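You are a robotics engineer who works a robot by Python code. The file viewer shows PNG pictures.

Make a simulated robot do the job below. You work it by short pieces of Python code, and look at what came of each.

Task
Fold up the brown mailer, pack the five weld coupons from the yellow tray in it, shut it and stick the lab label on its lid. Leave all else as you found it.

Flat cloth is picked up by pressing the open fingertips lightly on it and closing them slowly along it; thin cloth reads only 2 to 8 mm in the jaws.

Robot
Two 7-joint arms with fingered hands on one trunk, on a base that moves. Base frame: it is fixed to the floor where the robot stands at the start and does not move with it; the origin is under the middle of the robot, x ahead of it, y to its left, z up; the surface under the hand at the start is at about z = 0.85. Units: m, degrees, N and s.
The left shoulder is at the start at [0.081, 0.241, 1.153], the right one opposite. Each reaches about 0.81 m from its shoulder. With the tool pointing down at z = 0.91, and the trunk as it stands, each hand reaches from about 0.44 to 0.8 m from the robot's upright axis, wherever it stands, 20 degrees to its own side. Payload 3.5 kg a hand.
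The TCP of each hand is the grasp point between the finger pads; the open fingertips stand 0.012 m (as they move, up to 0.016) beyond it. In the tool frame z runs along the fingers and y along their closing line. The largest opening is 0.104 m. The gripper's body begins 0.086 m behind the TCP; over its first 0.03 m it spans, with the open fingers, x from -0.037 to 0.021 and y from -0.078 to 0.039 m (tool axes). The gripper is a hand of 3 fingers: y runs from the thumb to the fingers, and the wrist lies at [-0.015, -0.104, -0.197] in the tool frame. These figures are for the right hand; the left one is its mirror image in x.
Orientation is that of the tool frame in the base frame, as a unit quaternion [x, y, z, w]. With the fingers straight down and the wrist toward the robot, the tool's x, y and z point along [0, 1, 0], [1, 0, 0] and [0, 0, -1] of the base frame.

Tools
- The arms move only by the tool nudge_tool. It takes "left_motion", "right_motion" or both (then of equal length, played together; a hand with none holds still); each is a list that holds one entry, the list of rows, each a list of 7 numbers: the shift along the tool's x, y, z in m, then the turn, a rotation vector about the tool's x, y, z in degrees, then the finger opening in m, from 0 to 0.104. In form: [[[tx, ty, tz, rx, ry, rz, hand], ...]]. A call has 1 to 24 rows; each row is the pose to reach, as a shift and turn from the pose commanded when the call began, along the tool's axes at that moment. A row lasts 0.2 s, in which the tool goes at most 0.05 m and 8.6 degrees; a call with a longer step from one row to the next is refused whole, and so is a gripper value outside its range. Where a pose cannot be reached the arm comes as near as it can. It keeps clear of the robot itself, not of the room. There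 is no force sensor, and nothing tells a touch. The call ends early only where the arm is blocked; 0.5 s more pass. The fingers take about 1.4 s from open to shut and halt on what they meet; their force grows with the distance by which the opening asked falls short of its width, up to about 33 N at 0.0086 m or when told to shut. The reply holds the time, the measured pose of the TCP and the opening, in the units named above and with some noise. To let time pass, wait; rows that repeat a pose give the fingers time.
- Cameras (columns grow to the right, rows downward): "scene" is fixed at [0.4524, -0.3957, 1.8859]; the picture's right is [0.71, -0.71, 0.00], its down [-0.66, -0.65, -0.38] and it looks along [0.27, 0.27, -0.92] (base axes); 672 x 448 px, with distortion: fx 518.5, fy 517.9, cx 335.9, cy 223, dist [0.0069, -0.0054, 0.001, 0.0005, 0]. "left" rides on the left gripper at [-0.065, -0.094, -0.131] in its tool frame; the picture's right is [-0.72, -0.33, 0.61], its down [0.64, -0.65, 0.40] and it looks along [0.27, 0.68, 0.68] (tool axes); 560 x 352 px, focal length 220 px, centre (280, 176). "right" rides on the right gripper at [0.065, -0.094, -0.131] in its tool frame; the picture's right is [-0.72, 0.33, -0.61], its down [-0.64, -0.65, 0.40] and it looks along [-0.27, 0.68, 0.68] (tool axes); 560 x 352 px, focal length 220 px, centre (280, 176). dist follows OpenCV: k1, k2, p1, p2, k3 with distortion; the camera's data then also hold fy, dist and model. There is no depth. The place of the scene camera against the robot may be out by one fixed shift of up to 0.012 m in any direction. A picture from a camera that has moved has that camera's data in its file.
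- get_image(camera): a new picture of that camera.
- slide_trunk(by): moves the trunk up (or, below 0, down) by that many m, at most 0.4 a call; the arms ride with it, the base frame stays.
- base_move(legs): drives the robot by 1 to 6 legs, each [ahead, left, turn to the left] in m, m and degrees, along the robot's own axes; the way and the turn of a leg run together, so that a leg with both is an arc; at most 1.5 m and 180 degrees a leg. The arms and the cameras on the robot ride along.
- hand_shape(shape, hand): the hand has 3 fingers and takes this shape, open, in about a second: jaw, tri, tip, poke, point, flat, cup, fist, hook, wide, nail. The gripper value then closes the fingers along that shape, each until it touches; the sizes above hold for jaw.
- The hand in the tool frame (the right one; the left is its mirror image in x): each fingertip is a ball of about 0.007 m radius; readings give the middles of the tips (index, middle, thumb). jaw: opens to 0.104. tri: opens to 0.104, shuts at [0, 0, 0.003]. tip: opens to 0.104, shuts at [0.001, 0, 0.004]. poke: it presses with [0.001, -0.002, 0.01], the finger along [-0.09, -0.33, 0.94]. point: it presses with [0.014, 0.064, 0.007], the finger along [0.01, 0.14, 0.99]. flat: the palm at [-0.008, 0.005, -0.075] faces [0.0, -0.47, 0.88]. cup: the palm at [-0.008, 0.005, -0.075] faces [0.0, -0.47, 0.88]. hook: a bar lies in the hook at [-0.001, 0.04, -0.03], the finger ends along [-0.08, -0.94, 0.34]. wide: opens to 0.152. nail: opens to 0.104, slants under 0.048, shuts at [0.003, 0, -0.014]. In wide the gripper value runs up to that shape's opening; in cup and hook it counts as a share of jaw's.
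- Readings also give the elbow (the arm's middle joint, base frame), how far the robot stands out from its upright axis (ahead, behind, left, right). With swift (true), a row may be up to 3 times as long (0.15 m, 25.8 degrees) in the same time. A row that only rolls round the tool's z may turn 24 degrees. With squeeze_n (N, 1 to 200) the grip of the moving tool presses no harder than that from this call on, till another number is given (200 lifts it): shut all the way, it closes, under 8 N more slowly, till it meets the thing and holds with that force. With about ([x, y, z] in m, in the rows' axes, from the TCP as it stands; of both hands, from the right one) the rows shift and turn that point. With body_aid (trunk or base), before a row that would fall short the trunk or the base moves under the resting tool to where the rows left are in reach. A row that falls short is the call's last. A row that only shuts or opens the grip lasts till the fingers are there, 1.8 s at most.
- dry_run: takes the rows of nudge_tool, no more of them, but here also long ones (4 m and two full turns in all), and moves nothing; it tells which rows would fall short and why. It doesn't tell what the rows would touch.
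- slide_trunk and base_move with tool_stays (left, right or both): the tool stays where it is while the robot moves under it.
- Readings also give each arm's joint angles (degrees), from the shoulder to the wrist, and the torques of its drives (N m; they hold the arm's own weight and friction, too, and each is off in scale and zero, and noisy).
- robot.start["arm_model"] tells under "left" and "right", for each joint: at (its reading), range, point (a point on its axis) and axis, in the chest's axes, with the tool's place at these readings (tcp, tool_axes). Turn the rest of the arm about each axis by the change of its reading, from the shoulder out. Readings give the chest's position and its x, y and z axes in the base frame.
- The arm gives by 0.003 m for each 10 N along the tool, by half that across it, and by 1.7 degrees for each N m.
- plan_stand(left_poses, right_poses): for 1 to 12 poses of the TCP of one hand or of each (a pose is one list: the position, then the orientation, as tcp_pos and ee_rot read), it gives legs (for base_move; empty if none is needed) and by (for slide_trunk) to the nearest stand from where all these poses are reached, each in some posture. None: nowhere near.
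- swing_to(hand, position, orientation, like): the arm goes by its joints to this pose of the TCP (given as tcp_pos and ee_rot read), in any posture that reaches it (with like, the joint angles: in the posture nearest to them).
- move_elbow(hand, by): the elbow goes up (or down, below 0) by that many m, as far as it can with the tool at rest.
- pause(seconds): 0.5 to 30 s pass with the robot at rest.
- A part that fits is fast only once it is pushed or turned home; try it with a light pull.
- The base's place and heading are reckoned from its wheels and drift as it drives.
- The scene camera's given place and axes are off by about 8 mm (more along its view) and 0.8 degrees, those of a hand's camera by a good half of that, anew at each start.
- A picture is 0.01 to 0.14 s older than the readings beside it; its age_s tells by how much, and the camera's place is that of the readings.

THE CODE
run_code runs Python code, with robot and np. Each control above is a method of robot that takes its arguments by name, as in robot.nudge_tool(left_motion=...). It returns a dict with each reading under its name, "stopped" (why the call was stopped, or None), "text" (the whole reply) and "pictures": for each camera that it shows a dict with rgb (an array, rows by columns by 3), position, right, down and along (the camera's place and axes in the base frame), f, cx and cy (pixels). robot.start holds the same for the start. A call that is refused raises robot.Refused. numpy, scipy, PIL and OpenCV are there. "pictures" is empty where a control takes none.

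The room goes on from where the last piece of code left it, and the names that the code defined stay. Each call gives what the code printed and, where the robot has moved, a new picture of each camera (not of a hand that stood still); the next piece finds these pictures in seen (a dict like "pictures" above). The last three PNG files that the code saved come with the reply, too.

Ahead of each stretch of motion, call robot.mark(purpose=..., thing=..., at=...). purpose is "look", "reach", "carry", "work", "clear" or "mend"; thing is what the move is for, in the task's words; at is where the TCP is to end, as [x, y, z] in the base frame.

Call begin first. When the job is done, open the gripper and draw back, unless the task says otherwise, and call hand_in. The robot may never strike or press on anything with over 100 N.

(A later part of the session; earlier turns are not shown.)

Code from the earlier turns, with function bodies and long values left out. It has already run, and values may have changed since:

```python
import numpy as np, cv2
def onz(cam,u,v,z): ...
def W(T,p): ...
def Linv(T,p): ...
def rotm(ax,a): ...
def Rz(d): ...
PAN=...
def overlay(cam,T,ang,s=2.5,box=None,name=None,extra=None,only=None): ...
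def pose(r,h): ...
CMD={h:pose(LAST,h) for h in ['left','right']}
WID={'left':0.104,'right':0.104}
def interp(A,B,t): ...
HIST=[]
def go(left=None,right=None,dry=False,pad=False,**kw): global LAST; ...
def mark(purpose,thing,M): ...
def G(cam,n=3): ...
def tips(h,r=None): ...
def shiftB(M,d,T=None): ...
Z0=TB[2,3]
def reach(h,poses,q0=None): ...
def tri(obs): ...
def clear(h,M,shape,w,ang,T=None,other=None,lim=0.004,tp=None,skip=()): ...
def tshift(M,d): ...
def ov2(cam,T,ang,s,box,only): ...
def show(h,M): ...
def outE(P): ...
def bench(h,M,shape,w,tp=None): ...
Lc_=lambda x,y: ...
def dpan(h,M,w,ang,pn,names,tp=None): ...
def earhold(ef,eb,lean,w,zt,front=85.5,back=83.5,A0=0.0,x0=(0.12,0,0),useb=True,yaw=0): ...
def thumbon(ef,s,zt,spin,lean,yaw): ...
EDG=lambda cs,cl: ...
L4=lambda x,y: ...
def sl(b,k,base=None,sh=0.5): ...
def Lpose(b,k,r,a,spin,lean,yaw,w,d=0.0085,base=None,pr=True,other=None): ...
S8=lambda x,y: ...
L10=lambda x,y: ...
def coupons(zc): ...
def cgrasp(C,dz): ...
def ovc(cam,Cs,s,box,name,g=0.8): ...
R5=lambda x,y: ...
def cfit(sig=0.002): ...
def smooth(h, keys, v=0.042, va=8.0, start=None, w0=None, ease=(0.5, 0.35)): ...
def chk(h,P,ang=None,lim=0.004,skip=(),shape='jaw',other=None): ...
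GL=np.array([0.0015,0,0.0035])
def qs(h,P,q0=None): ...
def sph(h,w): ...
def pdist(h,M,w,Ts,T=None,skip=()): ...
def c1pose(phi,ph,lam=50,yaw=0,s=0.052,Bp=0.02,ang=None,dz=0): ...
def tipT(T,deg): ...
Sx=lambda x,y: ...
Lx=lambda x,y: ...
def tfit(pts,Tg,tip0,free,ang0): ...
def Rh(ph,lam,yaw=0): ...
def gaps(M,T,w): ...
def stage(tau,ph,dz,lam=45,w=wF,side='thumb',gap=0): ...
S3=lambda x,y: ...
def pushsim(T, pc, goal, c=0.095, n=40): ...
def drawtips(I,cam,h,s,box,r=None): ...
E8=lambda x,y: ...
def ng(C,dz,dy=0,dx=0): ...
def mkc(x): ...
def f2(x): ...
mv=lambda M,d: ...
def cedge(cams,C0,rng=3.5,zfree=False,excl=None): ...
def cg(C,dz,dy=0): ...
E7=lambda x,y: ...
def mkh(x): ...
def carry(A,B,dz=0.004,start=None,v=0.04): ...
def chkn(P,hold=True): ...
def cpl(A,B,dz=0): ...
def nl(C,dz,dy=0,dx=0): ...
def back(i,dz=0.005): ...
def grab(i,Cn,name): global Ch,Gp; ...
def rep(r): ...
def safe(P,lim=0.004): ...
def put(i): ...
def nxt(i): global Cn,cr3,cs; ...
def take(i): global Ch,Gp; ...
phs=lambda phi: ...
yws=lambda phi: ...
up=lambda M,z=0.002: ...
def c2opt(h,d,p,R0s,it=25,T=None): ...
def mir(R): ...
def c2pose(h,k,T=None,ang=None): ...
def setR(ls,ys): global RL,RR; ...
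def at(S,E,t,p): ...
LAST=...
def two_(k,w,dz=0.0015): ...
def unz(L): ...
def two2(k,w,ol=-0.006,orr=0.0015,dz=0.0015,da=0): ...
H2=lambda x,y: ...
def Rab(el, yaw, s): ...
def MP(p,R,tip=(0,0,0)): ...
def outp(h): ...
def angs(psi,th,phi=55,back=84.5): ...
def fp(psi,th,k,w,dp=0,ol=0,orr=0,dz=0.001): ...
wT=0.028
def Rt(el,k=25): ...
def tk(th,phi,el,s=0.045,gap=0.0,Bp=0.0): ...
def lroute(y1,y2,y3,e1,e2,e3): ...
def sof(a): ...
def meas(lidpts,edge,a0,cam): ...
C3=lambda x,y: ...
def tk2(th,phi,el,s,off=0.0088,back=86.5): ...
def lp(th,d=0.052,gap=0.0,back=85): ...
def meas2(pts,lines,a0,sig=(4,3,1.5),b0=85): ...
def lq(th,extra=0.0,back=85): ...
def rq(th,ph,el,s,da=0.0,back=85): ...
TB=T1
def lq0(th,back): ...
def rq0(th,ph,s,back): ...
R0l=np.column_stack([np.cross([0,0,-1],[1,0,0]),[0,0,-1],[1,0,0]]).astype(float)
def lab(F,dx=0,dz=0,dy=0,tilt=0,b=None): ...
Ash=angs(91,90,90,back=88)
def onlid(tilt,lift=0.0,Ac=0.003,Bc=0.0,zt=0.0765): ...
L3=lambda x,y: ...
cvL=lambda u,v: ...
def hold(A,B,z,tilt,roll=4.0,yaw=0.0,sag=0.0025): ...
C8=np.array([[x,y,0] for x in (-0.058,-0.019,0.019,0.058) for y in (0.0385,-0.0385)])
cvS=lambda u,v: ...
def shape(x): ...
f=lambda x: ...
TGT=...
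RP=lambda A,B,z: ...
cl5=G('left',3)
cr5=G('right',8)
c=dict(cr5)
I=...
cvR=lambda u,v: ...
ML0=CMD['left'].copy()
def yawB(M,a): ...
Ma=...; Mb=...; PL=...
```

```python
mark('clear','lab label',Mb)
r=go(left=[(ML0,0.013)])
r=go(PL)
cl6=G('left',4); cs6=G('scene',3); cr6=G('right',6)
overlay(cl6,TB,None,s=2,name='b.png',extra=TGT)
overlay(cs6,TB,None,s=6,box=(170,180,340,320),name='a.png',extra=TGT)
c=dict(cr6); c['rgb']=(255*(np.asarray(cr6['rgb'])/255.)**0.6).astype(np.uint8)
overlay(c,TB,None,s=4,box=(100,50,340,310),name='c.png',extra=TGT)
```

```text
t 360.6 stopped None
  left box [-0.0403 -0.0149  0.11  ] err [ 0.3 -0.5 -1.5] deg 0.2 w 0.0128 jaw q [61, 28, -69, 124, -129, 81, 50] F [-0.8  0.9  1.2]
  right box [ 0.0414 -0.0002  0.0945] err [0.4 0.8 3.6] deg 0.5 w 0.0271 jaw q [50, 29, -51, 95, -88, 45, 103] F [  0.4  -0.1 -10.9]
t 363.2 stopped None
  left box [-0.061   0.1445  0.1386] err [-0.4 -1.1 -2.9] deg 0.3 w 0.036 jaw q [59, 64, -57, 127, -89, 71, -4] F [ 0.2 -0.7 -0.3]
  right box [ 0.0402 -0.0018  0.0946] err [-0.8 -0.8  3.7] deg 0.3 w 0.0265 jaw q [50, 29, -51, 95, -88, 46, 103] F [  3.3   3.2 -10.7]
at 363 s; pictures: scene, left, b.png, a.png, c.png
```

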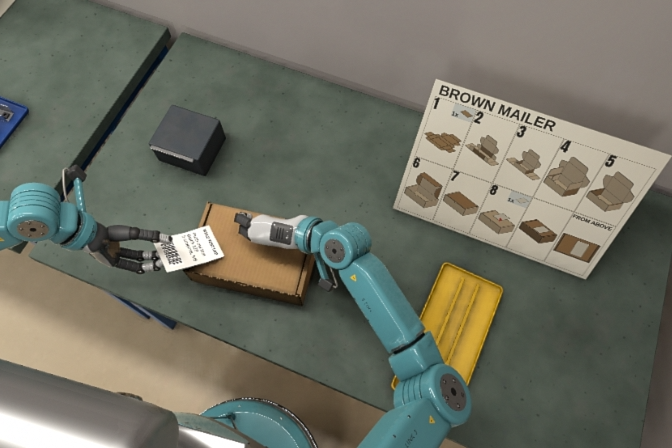

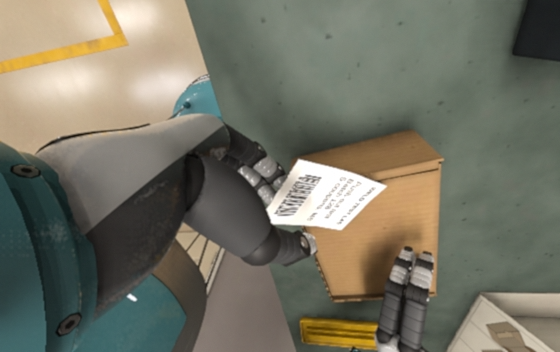

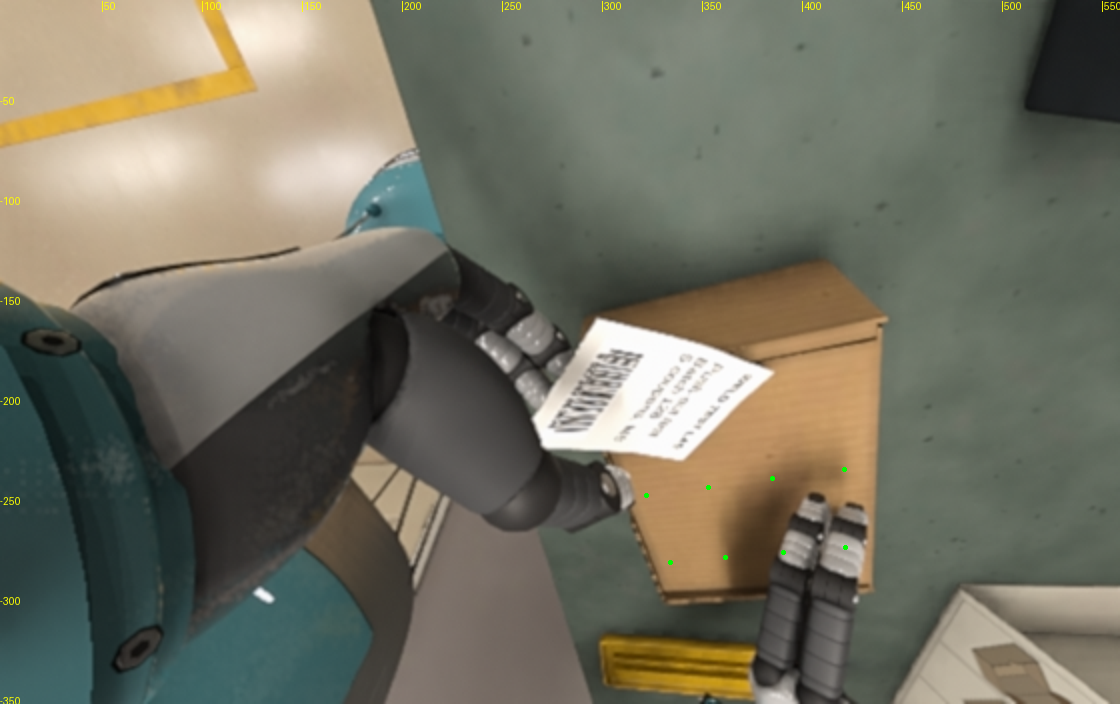

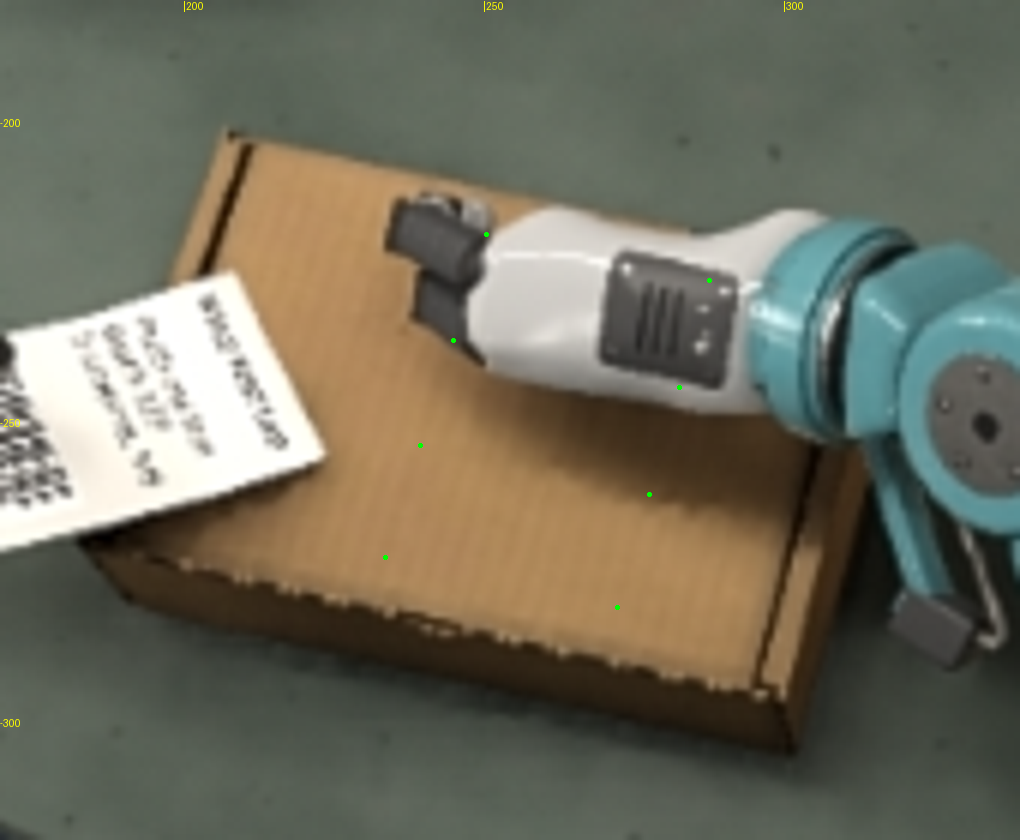

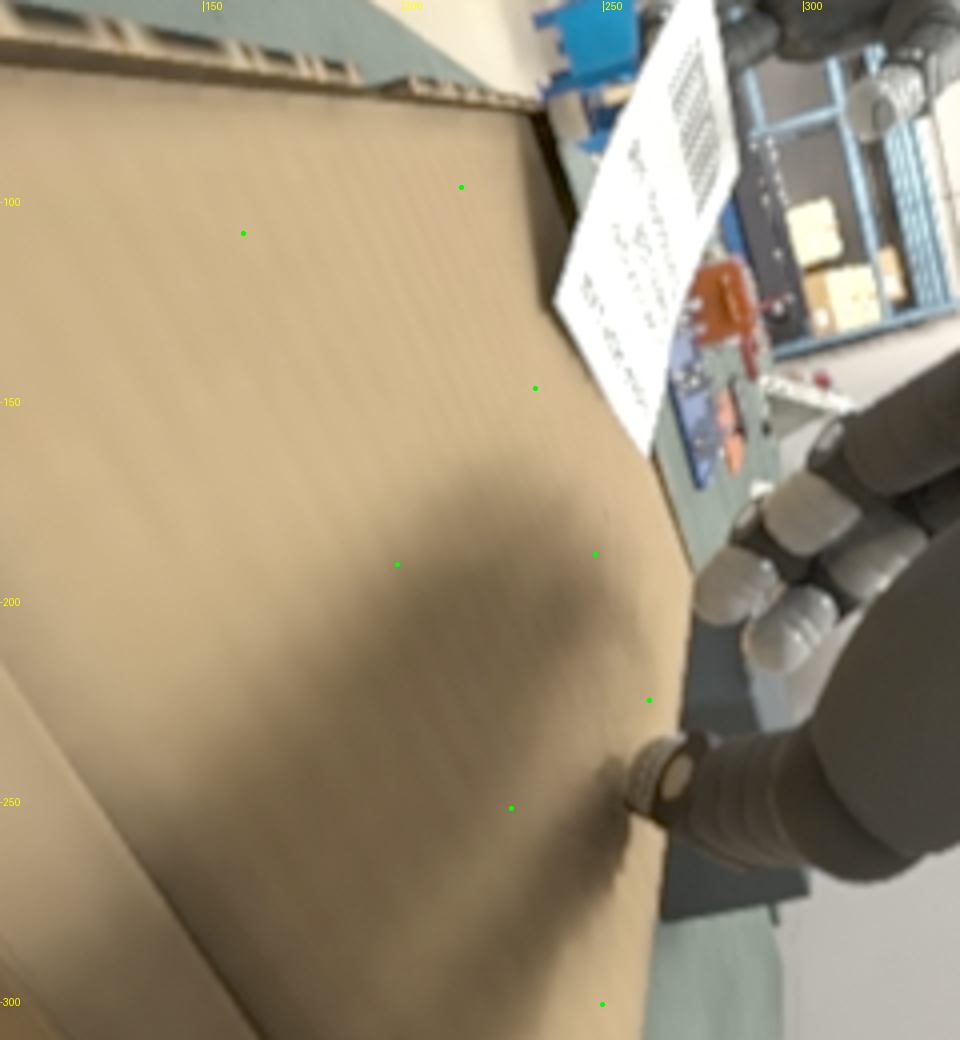

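```python
cl6=G('left',10); cs6=G('scene',10); cr6=G('right',10)
bx=(235,135,395,275); I=overlay(cl6,TB,None,s=6.5,box=bx); drawtips(I,cl6,'left',6.5,bx); I.save('b.png')
bx=(130,205,240,295); I=overlay(cs6,TB,None,s=9,box=bx); drawtips(I,cs6,'left',9,bx); I.save('a.png')
bx=(220,15,360,175); I=overlay(cr6,TB,None,s=6.5,box=bx); drawtips(I,cr6,'left',6.5,bx); I.save('c.png')
print(np.round(tips('left'),4)); print(np.round(tips('right'),4)); print(LAST['text']); print(HIST[-2]['text'])
```

```text
[[-0.064   0.1518  0.1116]
 [-0.0791  0.1449  0.1147]
 [-0.0503  0.134   0.1628]]
[[ 0.0316  0.0196  0.097 ]
 [ 0.0469  0.0187  0.1061]
 [ 0.0463 -0.0203  0.0836]]
clock: 363.2
left_tcp_pos: [0.4545, 0.0592, 0.9899]
left_ee_rot: [-0.457, 0.701, -0.515, 0.185]
left_gripper_width: 0.036
left_shape: jaw
left_fingertips: [[-0.006, 0.0272, 0.0036], [0.0109, 0.0277, 0.0037], [0.0, -0.0283, 0.0026]]
left_joint angles: [59.2, 63.7, -56.7, 127.0, -89.0, 70.7, -4.2]
left_joint torques: [7.63, 3.05, 5.91, 1.18, 0.07, -0.43, -0.06]
left_elbow: [0.0884, 0.2448, 1.1291]
right_tcp_pos: [0.6195, -0.0071, 0.9459]
right_ee_rot: [-0.33, 0.882, 0.287, 0.178]
right_gripper_width: 0.0265
right_shape: jaw
right_fingertips: [[0.0061, 0.022, 0.0039], [-0.0117, 0.0212, 0.0033], [0.0003, -0.0222, 0.0029]]
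right_joint angles: [50.2, 28.9, -51.4, 94.8, -88.5, 45.5, 103.1]
right_joint torques: [9.89, 1.58, 2.32, 1.83, -0.61, 0.22, 0.42]
right_elbow: [0.6025, -0.4549, 1.0231]
left joints allow a turn about the tool's z of: [50.0, -260.0]
trunk travel left (down, up): [-0.31, 0.445]
robot x, y, heading: [0.1917, -0.2807, 32.1]
stands out: [0.533, 0.24, 0.572, 0.443]
chest position: [0.2232, -0.2592, 1.2138]
chest axes: [[0.8435, 0.5239, -0.1188], [-0.5276, 0.8495, 0.0002], [0.101, 0.0625, 0.9929]]
clock: 360.6
left_tcp_pos: [0.5596, -0.0624, 0.9613]
left_ee_rot: [0.599, -0.584, 0.462, -0.294]
left_gripper_width: 0.0128
left_shape: jaw
left_fingertips: [[-0.0055, 0.016, 0.0046], [0.0112, 0.0144, 0.0038], [0.0001, -0.0152, 0.0037]]
left_joint angles: [61.0, 27.9, -68.9, 124.4, -129.2, 80.9, 50.0]
left_joint torques: [9.75, -0.34, 5.5, 2.76, -0.2, -0.35, -0.02]
left_elbow: [0.2494, 0.1792, 1.0588]
right_tcp_pos: [0.6196, -0.0051, 0.9458]
right_ee_rot: [-0.331, 0.881, 0.288, 0.179]
right_gripper_width: 0.0271
right_shape: jaw
right_fingertips: [[0.0061, 0.022, 0.0039], [-0.0117, 0.0212, 0.0033], [-0.0009, -0.0204, 0.0022]]
right_joint angles: [50.2, 28.7, -51.4, 94.6, -88.3, 45.4, 102.6]
right_joint torques: [9.38, 2.09, 2.25, 0.91, -0.46, 0.91, 0.49]
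right_elbow: [0.6017, -0.4515, 1.0233]
left joints allow a turn about the tool's z of: [110.0, -220.0]
trunk travel left (down, up): [-0.31, 0.445]
robot x, y, heading: [0.1917, -0.2807, 32.1]
stands out: [0.534, 0.24, 0.425, 0.442]
chest position: [0.2228, -0.2595, 1.2156]
chest axes: [[0.8434, 0.5239, -0.1192], [-0.5277, 0.8494, -0.0002], [0.1011, 0.063, 0.9929]]
at 363 s; pictures: b.png, a.png, c.png
```

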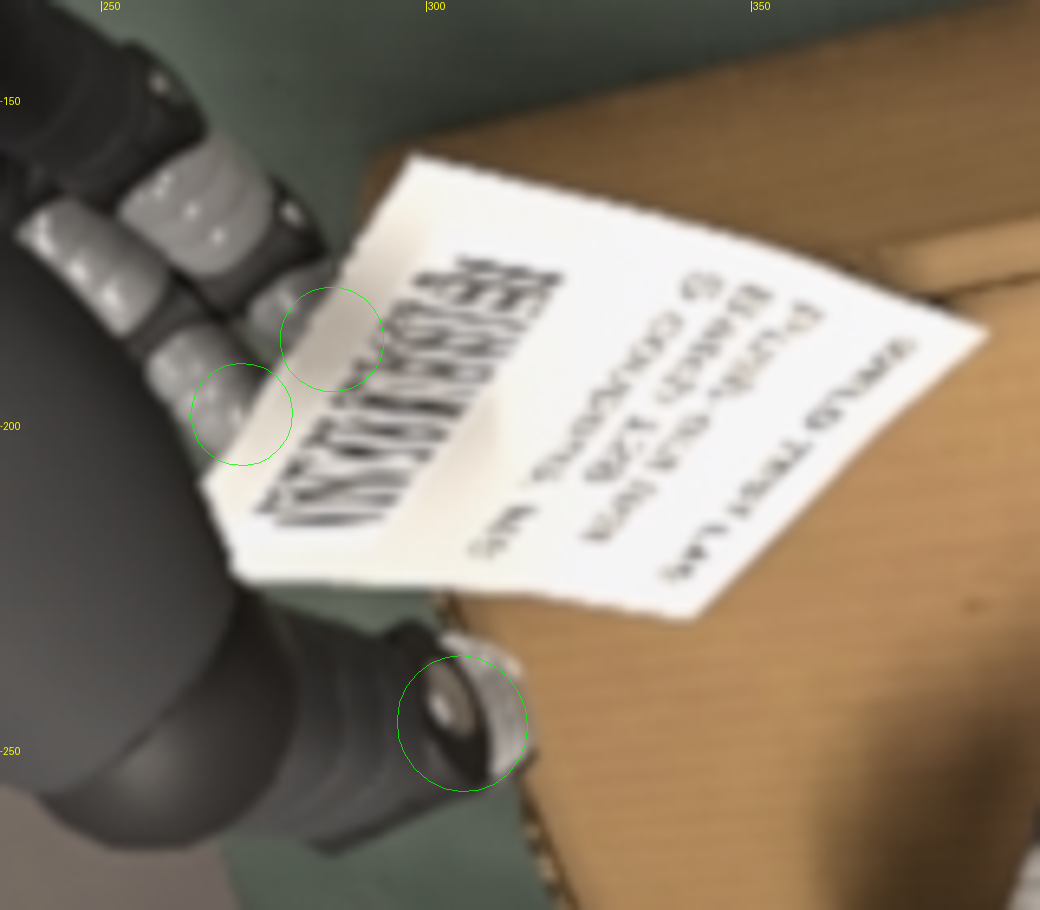

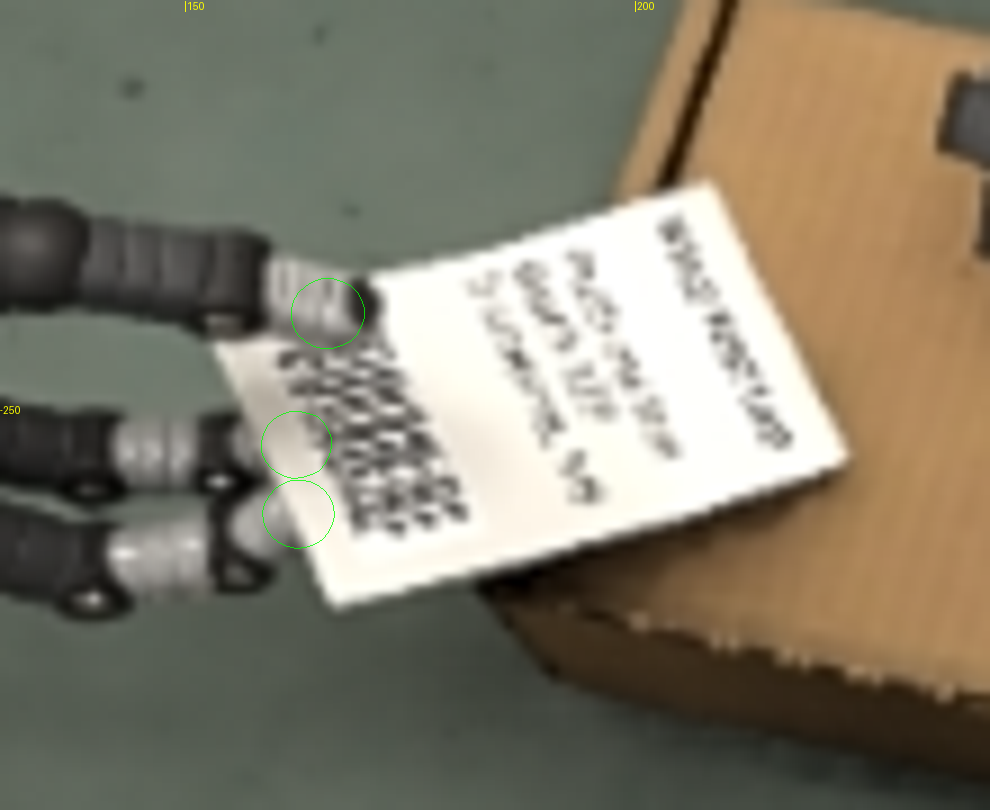

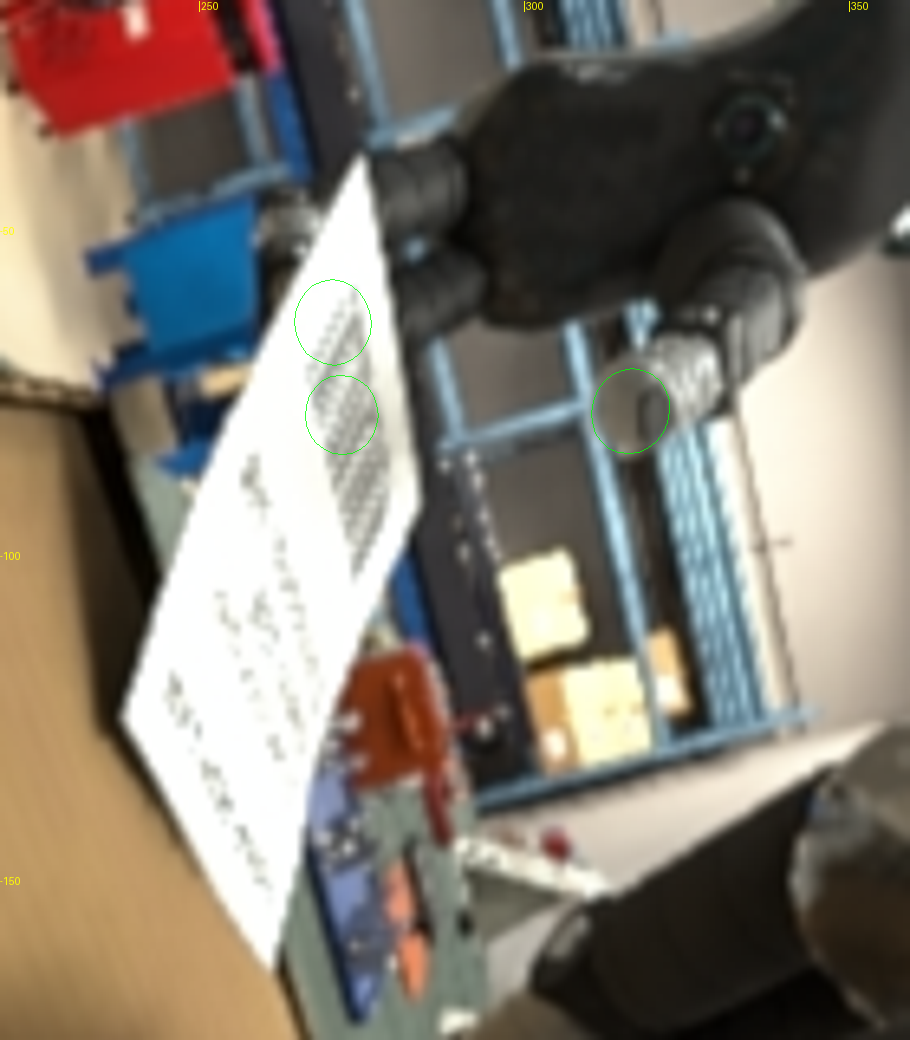

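```python
cL=lambda u,v:(235+(u+.5)/6.5-.5,135+(v+.5)/6.5-.5); cS=lambda u,v:(130+(u+.5)/9-.5,205+(v+.5)/9-.5); cR=lambda u,v:(220+(u+.5)/6.5-.5,15+(v+.5)/6.5-.5)
P6={}
for n,obs in [('nearL',[(cl6,cL(413,154)),(cr6,cR(422,510))]),('nearR',[(cs6,cS(334,608)),(cr6,cR(362,153))]),('farL',[(cl6,cL(992,331)),(cs6,cS(711,180)),(cr6,cR(275,972))]),('farR',[(cl6,cL(692,620)),(cs6,cS(852,461)),(cr6,cR(121,717))]),('farL2',[(cl6,cL(992,331)),(cs6,cS(711,180))]),('farR2',[(cl6,cL(692,620)),(cs6,cS(852,461))])]:
    p,e=tri(obs); P6[n]=Linv(TB,p); print(n,np.round(P6[n],4),e)
ax=(P6['farL']+P6['farR']-P6['nearL']-P6['nearR'])/2; print('len',np.linalg.norm(ax),'yaw',np.degrees(np.arctan2(ax[1],ax[0])),'slope',np.degrees(np.arcsin(-ax[2]/np.linalg.norm(ax))))
e=P6['farL']-P6['farR']; print('far edge yaw',np.degrees(np.arctan2(e[1],e[0]))-90); e=P6['nearL']-P6['nearR']; print('near edge yaw',np.degrees(np.arctan2(e[1],e[0]))-90,np.linalg.norm(e))
Mt=np.linalg.inv(TB)@pose(LAST,'left'); print(np.round(Mt,3))
ex=ax/np.linalg.norm(ax); ey=e-ex*(e@ex); ey/=np.linalg.norm(ey); ez=np.cross(ex,ey); o=(P6['nearL']+P6['nearR'])/2
print('tips in label near frame',np.round((tips('left')-o)@np.array([ex,ey,ez]).T,4))
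print('label axes in tool',np.round(np.array([ex,ey,ez])@Mt[:3,:3],3))
def holdb(A,B,z,tilt,b,yaw=0,roll=0):
    M=np.eye(4); M[:3,:3]=Rz(yaw)@rotm([0,1,0],np.radians(tilt))@rotm([1,0,0],np.radians(roll))@Rz(-b)@R0l; M[:3,3]=np.array([A,B,z])-M[:3,:3]@GL; return TB@M
for b in (5,12,20,30,42):
    print(b,[(t,reach('left',[interp(CMD['left'],holdb(-0.04,-0.018,0.105,t,b),s) for s in (0.33,0.66,1)])) for t in (25,35,45,55)])
print(robot.start['arm_model']['left']['joints'] if 'joints' in robot.start['arm_model']['left'] else list(robot.start['arm_model']['left'].keys()))
```

```text
nearL [-0.0428  0.1813  0.1219] [array([ 0.8, -0.2]), array([-0. , -0.4])]
nearR [-0.1001  0.1259  0.1271] [array([-0. ,  0.2]), array([0.2, 0.3])]
farL [0.025  0.1002 0.0746] [array([0.5, 1.2]), array([-0.7, -0.1]), array([-0.9,  0.4])]
farR [-0.0321  0.0489  0.0759] [array([-0.3,  0.6]), array([-0.3,  0.1]), array([-0.3,  1.1])]
farL2 [0.0256 0.0997 0.0722] [array([0.4, 0. ]), array([-0.1,  0.2])]
farR2 [-0.0316  0.0486  0.0748] [array([0., 0.]), array([-0.,  0.])]
len 0.11521991039069586 yaw -49.35341984542946 slope 25.308653021017324
far edge yaw -48.04086391676179
near edge yaw -45.980016763694636 0.07988073540621099
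[[-0.887 -0.347  0.305 -0.061]
 [-0.411  0.291 -0.864  0.144]
 [ 0.211 -0.891 -0.401  0.139]
 [ 0.     0.     0.     1.   ]]
tips in label near frame [[ 0.0112  0.0052 -0.0086]
 [ 0.0057 -0.0108 -0.0091]
 [ 0.0095 -0.0007  0.0469]]
label axes in tool [[-0.331 -0.023  0.943]
 [-0.944  0.009 -0.331]
 [-0.001 -1.    -0.025]]
5 [(25, [8, 11, 27]), (35, [11, 15, 31]), (45, [13, 20, 33]), (55, [16, 26, 33])]
12 [(25, [9, 11, 23]), (35, [11, 15, 28]), (45, [14, 20, 34]), (55, [16, 25, 36])]
20 [(25, [10, 11, 19]), (35, [12, 15, 24]), (45, [15, 19, 31]), (55, [17, 25, 38])]
30 [(25, [12, 12, 17]), (35, [14, 15, 22]), (45, [16, 20, 29]), (55, [19, 25, 37])]
42 [(25, [14, 14, 17]), (35, [16, 18, 23]), (45, [18, 22, 29]), (55, [20, 27, 36])]
['at', 'range', 'point', 'axis', 'slides', 'tcp', 'tool_axes']
at 363 s; pictures: none, as the robot has not moved
```

```python
M0=CMD['left'].copy()
PL=[(tshift(M0,(0,0.0042*i,0.0005*i)),w) for i,w in zip((1,2,3,4),(0.03,0.02,0.01,0.0))]
PL.append(PL[-1])
chk('left',PL,Ash,lim=0.01,skip=('LABEL',))
mark('mend','lab label',PL[-1][0])
r=go(PL,squeeze_n=6)
cl7=G('left',6); cs7=G('scene',6); cr7=G('right',6)
bx=(235,135,395,275); I=overlay(cl7,TB,None,s=6.5,box=bx); drawtips(I,cl7,'left',6.5,bx); I.save('b.png')
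bx=(130,205,240,295); I=overlay(cs7,TB,None,s=9,box=bx); drawtips(I,cs7,'left',9,bx); I.save('a.png')
bx=(220,15,360,175); I=overlay(cr7,TB,None,s=6.5,box=bx); drawtips(I,cr7,'left',6.5,bx); I.save('c.png')
```

```text
0 [-0.062  0.146  0.137] 0.03 17 
1 [-0.063  0.147  0.134] 0.02 16 
2 [-0.065  0.148  0.13 ] 0.01 16 
3 [-0.066  0.149  0.126] 0.0 16 
4 [-0.066  0.149  0.126] 0.0 16 
t 364.7 stopped None
  left box [-0.0664  0.1479  0.1224] err [-0.5 -0.9 -3.3] deg 0.2 w 0.0 jaw q [57, 65, -58, 128, -91, 68, -5] F [-0.3  0.1  0.7]
  right box [ 0.0416 -0.0019  0.095 ] err [ 0.6 -0.9  4.1] deg 0.3 w 0.0286 jaw q [50, 29, -51, 95, -88, 46, 103] F [ 2.2  2.7 -9.8]
at 365 s; pictures: scene, left, b.png, a.png, c.png
```

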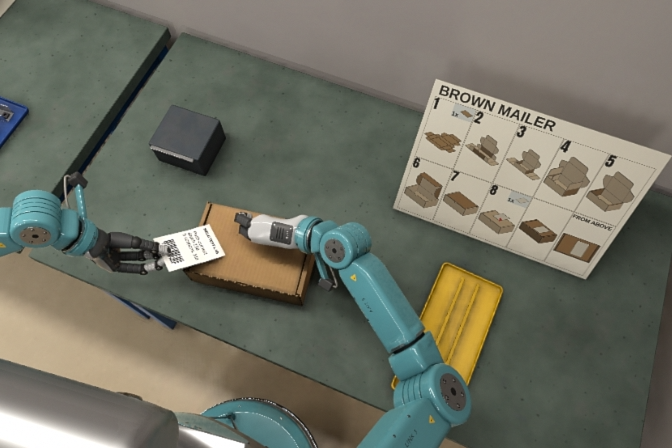

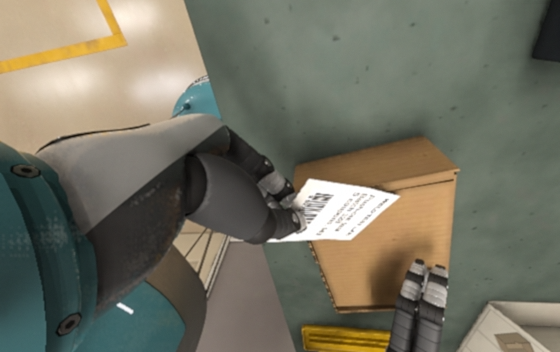

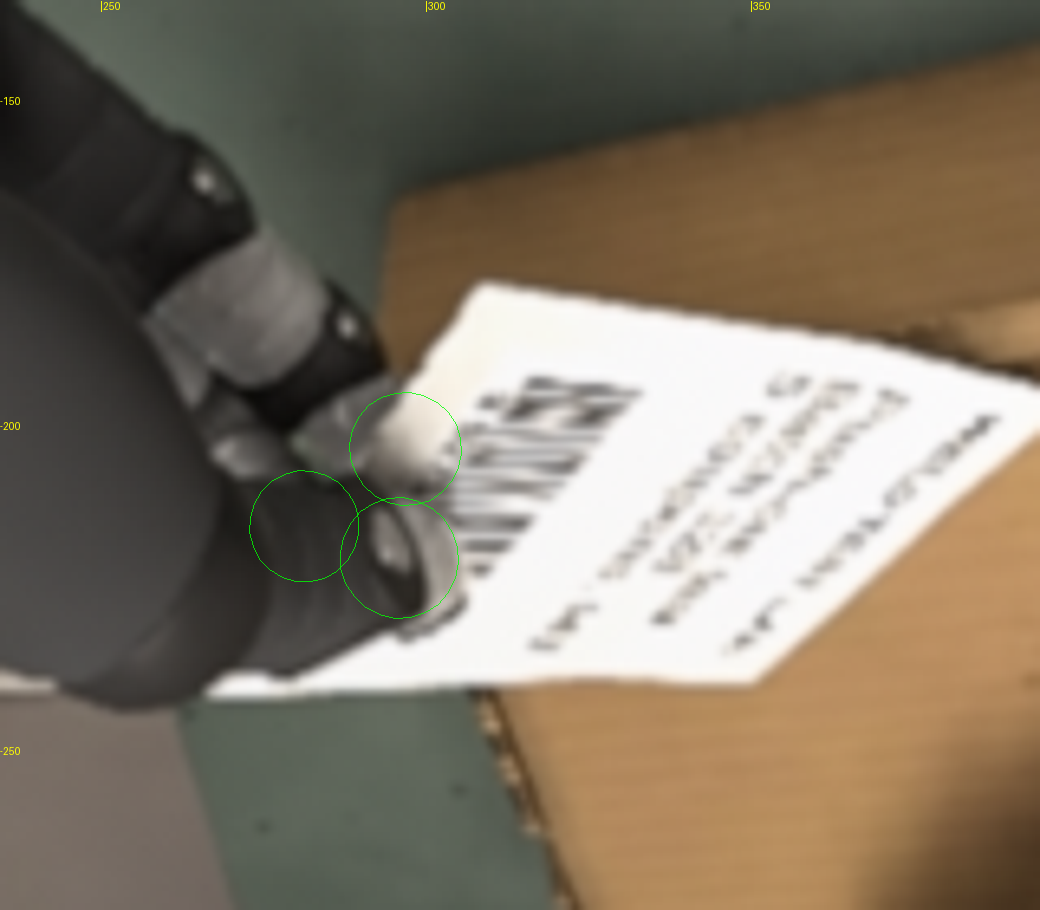

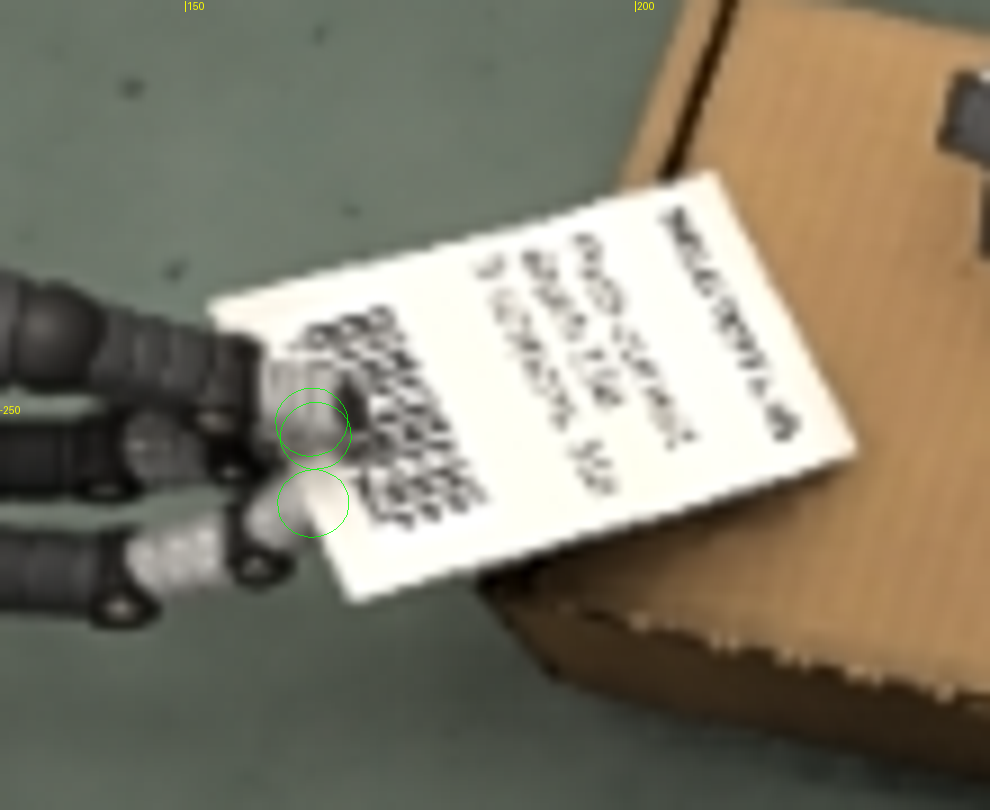

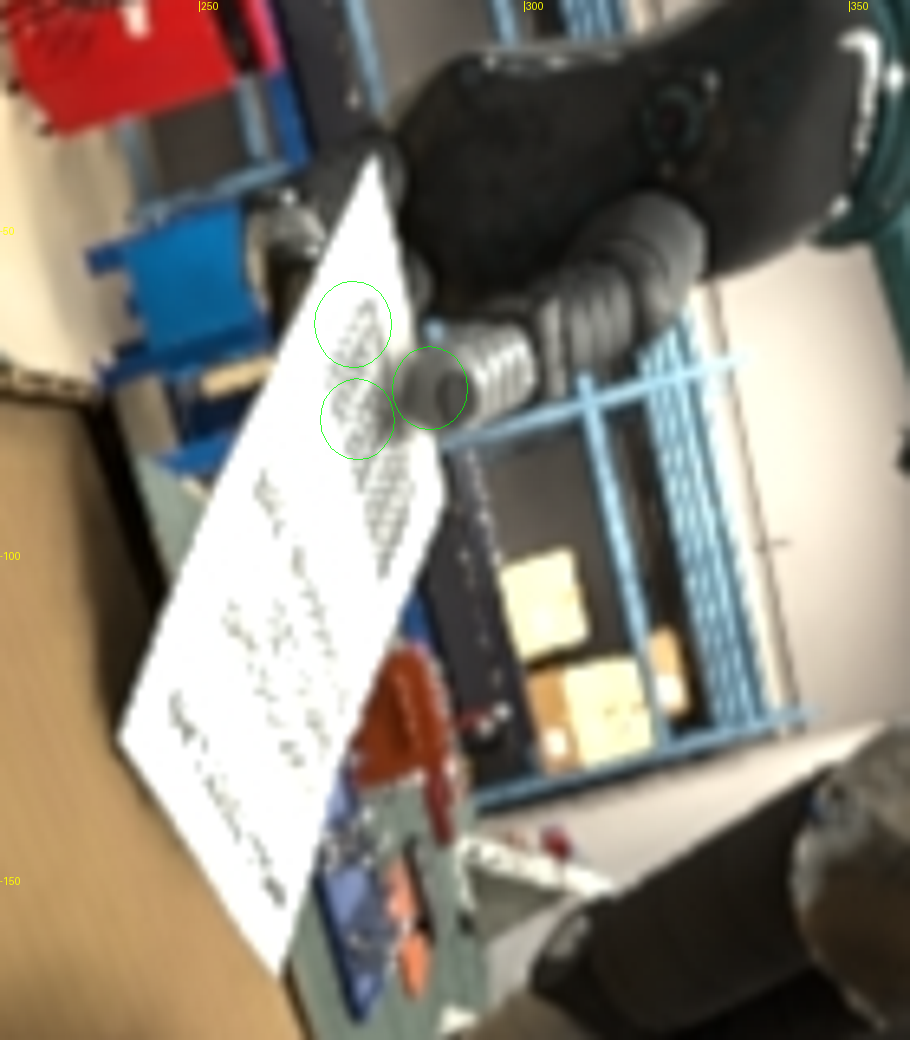

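```python
P7={}
for n,obs in [('nearL',[(cl7,cL(482,281)),(cs7,cS(207,299))]),('nearR',[(cs7,cS(353,605)),(cr7,cR(376,152))]),('farL',[(cs7,cS(714,170)),(cr7,cR(277,975))]),('farR',[(cl7,cL(758,685)),(cs7,cS(859,451))])]:
    p,e=tri(obs); P7[n]=Linv(TB,p); print(n,np.round(P7[n],4),e)
ax=(P7['farL']+P7['farR']-P7['nearL']-P7['nearR'])/2; e=P7['nearL']-P7['nearR']+P7['farL']-P7['farR']
ex=ax/np.linalg.norm(ax); ey=e-ex*(e@ex); ey/=np.linalg.norm(ey); ez=np.cross(ex,ey); o=(P7['nearL']+P7['nearR'])/2
Mt=np.linalg.inv(TB)@pose(LAST,'left')
print('tips in label near frame',np.round((tips('left')-o)@np.array([ex,ey,ez]).T,4)); print('label axes in tool',np.round(np.array([ex,ey,ez])@Mt[:3,:3],3))
Fb=np.eye(4); Fb[:3,:3]=np.array([ex,ey,ez]).T; Fb[:3,3]=o+0.058*ex
HL=np.linalg.inv(Mt)@Fb
def Rf(yaw,k=0):
    f=np.array([np.cos(np.radians(yaw)),np.sin(np.radians(yaw)),0]); z=np.array([0,0,-1.]); k=np.radians(k)
    y=f*np.cos(k)-z*np.sin(k); zz=z*np.cos(k)+f*np.sin(k); return np.array([np.cross(y,zz),y,zz]).T
FT=np.array([-0.002,0.106,-0.019])
for yw in (30,45,60,75,90):
    for k in (0,-10):
        o_=[]
        for p in [(0.04,-0.018),(0.0,-0.018),(-0.045,0.005),(-0.045,-0.04)]:
            M=MP((*p,0.083),Rf(yw,k),FT); o_.append(reach('right',[interp(CMD['right'],M,s) for s in (0.3,0.6,1)])[-1])
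        print(yw,k,o_)
```

```text
nearL [-0.0425  0.1762  0.1245] [array([2.3, 0.4]), array([-0.6,  0.7])]
nearR [-0.0986  0.122   0.1283] [array([-0.,  0.]), array([0., 0.])]
farL [0.0263 0.0988 0.0755] [array([-0.2,  0.4]), array([0.4, 0.7])]
farR [-0.029   0.0482  0.0737] [array([0.4, 0.1]), array([-0.1,  0.2])]
tips in label near frame [[ 0.012   0.0057 -0.0083]
 [ 0.0051 -0.0096 -0.0078]
 [ 0.0073  0.0017  0.0055]]
label axes in tool [[-0.359  0.     0.933]
 [-0.933 -0.043 -0.358]
 [ 0.04  -0.999  0.016]]
30 0 ['X10', 'X14', 'X23', 'X12']
30 -10 ['X14', 'X19', 'X28', 'X21']
45 0 [8, 7, 1, 4]
45 -10 [0, 'X2', 'X11', 'X10']
60 0 [14, 13, 11, 12]
60 -10 [6, 4, 1, 1]
75 0 [22, 17, 14, 15]
75 -10 [16, 11, 7, 9]
90 0 [45, 39, 29, 36]
90 -10 [38, 31, 21, 26]
at 365 s; pictures: none, as the robot has not moved
```

```python
PP=np.array([-0.050,0.0,-0.001])
Mh=hold(-0.036,-0.017,0.149,20,roll=0,yaw=0)
M0=CMD['left']
Mv=up(interp(M0,Mh,0.06),0.036); Mv2=up(interp(M0,Mh,0.7),0.018)
PL=smooth('left',[(Mv,0.0),(Mv2,0.0),(Mh,0.0)],v=0.03,va=7,ease=(0.3,0.25))
RF=lambda A,B,z,k=2,yw=90: MP((A,B,z),Rf(yw,k),FT)
MRw=RF(0.035,-0.085,0.128)
PR=smooth('right',[(RP(0.047,-0.03,0.115),wT),(MRw,0.06)],v=0.04,va=7)
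print(len(PL),len(PR))
n=max(len(PL),len(PR)); PRp=PR+[PR[-1]]*(n-len(PR)); PLp=PL+[PL[-1]]*(n-len(PL))
rl=reach('left',[p[0] for p in PLp]); rr=reach('right',[p[0] for p in PRp])
for (a,wa),(b,wb),m1,m2 in zip(PLp,PRp,rl,rr):
    far=Linv(TB,W(a@HL,[[0.054,0.0385,-0.023],[0.054,-0.0385,-0.023]]))
    print(m1,m2,np.round(far,3).tolist(),np.round(Linv(TB,W(b,[0,0.0075+wb/2,0.004])),3),clear('left',a,'jaw',0,Ash,lim=0.012,other=('right',b,'jaw',wb),skip=('LABEL',)),'|',clear('right',b,'jaw',wb,Ash,lim=0.008))
d=go(PL,PR,dry=True,pad=True)
```

```text
10 7
15 48 [[0.02, 0.108, 0.068], [-0.035, 0.054, 0.069]] [0.037 0.002 0.111]  | 
13 47 [[0.024, 0.102, 0.083], [-0.028, 0.045, 0.083]] [ 0.036 -0.029  0.116]  | 
10 49 [[0.031, 0.09, 0.095], [-0.015, 0.028, 0.095]] [ 0.036 -0.059  0.116]  | 
7 52 [[0.038, 0.077, 0.099], [-0.0, 0.011, 0.099]] [ 0.035 -0.088  0.114]  | 
6 49 [[0.044, 0.065, 0.1], [0.013, -0.005, 0.1]] [ 0.034 -0.118  0.109]  | 
7 46 [[0.048, 0.053, 0.1], [0.026, -0.02, 0.1]] [ 0.033 -0.139  0.105]  | 
8 45 [[0.052, 0.042, 0.099], [0.037, -0.034, 0.099]] [ 0.033 -0.153  0.103]  | 
11 46 [[0.053, 0.032, 0.098], [0.046, -0.045, 0.097]] [ 0.033 -0.153  0.103]  | 
13 47 [[0.054, 0.025, 0.096], [0.051, -0.052, 0.096]] [ 0.033 -0.153  0.103]  | 
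15 48 [[0.054, 0.022, 0.095], [0.054, -0.056, 0.095]] [ 0.033 -0.153  0.103]  | 
10 rows; every row is in reach
left fingertips at the last pose, as now bent (base frame): [[0.562, -0.056, 0.993], [0.565, -0.073, 0.995], [0.566, -0.059, 1.007]]
right fingertips at the last pose, as now bent (base frame): [[0.701, -0.154, 0.953], [0.715, -0.144, 0.953], [0.73, -0.186, 0.953]]
at 365 s; pictures: scene
```

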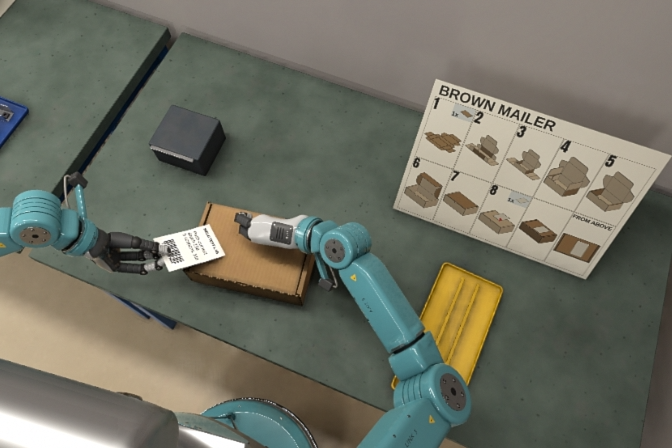

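```python
Mv=up(interp(M0,Mh,0.06),0.036); Mv2=up(interp(M0,hold(-0.030,-0.017,0.149,25,roll=0),0.7),0.022)
PL=smooth('left',[(Mv,0.0),(Mv2,0.0),(Mh,0.0)],v=0.03,va=7,ease=(0.3,0.25))
print(reach('left',[p[0] for p in PL]))
mark('mend','lab label',Mh)
r=go(PL,PR,pad=True)
r=robot.hand_shape(shape='flat',hand='right'); LAST=r; HIST.append(r); print(r['text'])
WID['right']=0.104
cl8=G('left',4); cs8=G('scene',4); cr8=G('right',4)
Fh=pose(r,'left')@HL
overlay(cl8,TB,None,s=4,box=(200,80,460,280),name='b.png',extra=W(Fh,C8))
overlay(cs8,TB,None,s=5,box=(170,170,380,320),name='a.png',extra=W(Fh,C8))
I=overlay(cr8,TB,None,s=2,extra=W(Fh,C8)); drawtips(I,cr8,'right',2,(0,0,560,352)); I.save('c.png')
```

```text
[15, 13, 10, 9, 8, 8, 10, 12, 14, 15]
t 367.2 stopped None
  left box [-0.0387 -0.0137  0.1493] err [ 0.3  1.  -2.4] deg 0.2 w 0.0 jaw q [66, 18, -74, 129, -145, 97, 79] F [-0.8 -0.1  1.4]
  right box [ 0.0331 -0.19    0.1039] err [ 0.1  0.3 -1.4] deg 0.3 w 0.059 jaw q [68, 41, -55, 83, -80, 80, 121] F [ 0.6  1.1 -1.9]
clock: 368.1
left_tcp_pos: [0.5601, -0.0606, 1.0005]
left_ee_rot: [0.666, -0.456, 0.411, -0.423]
left_gripper_width: 0.0
left_shape: jaw
left_fingertips: [[-0.0064, 0.0035, 0.0041], [0.0118, 0.005, 0.0025], [0.0001, -0.0071, 0.0028]]
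left_joint angles: [65.8, 18.5, -74.1, 129.2, -145.3, 97.3, 78.9]
left_joint torques: [10.05, -1.26, 5.53, 2.29, -0.48, -0.23, -0.08]
left_elbow: [0.2941, 0.149, 1.0641]
right_tcp_pos: [0.7172, -0.1683, 0.9552]
right_ee_rot: [-0.286, 0.958, 0.018, -0.006]
right_gripper_width: 0.0
right_shape: flat
right_fingertips: [[0.0121, 0.0944, -0.0223], [-0.0112, 0.0992, -0.0127], [0.0467, 0.0516, -0.0441]]
right_joint angles: [67.5, 41.3, -55.0, 82.8, -80.3, 79.9, 121.3]
right_joint torques: [16.75, 1.55, 5.76, 2.98, 0.33, -0.4, 0.28]
right_elbow: [0.6469, -0.489, 1.107]
trunk travel left (down, up): [-0.31, 0.445]
robot x, y, heading: [0.1917, -0.2807, 32.1]
stands out: [0.578, 0.24, 0.378, 0.498]
chest position: [0.2241, -0.2586, 1.2139]
chest axes: [[0.8433, 0.5238, -0.1201], [-0.5276, 0.8495, 0.0], [0.102, 0.0634, 0.9928]]
at 368 s; pictures: scene, right, left, b.png, a.png, c.png
```

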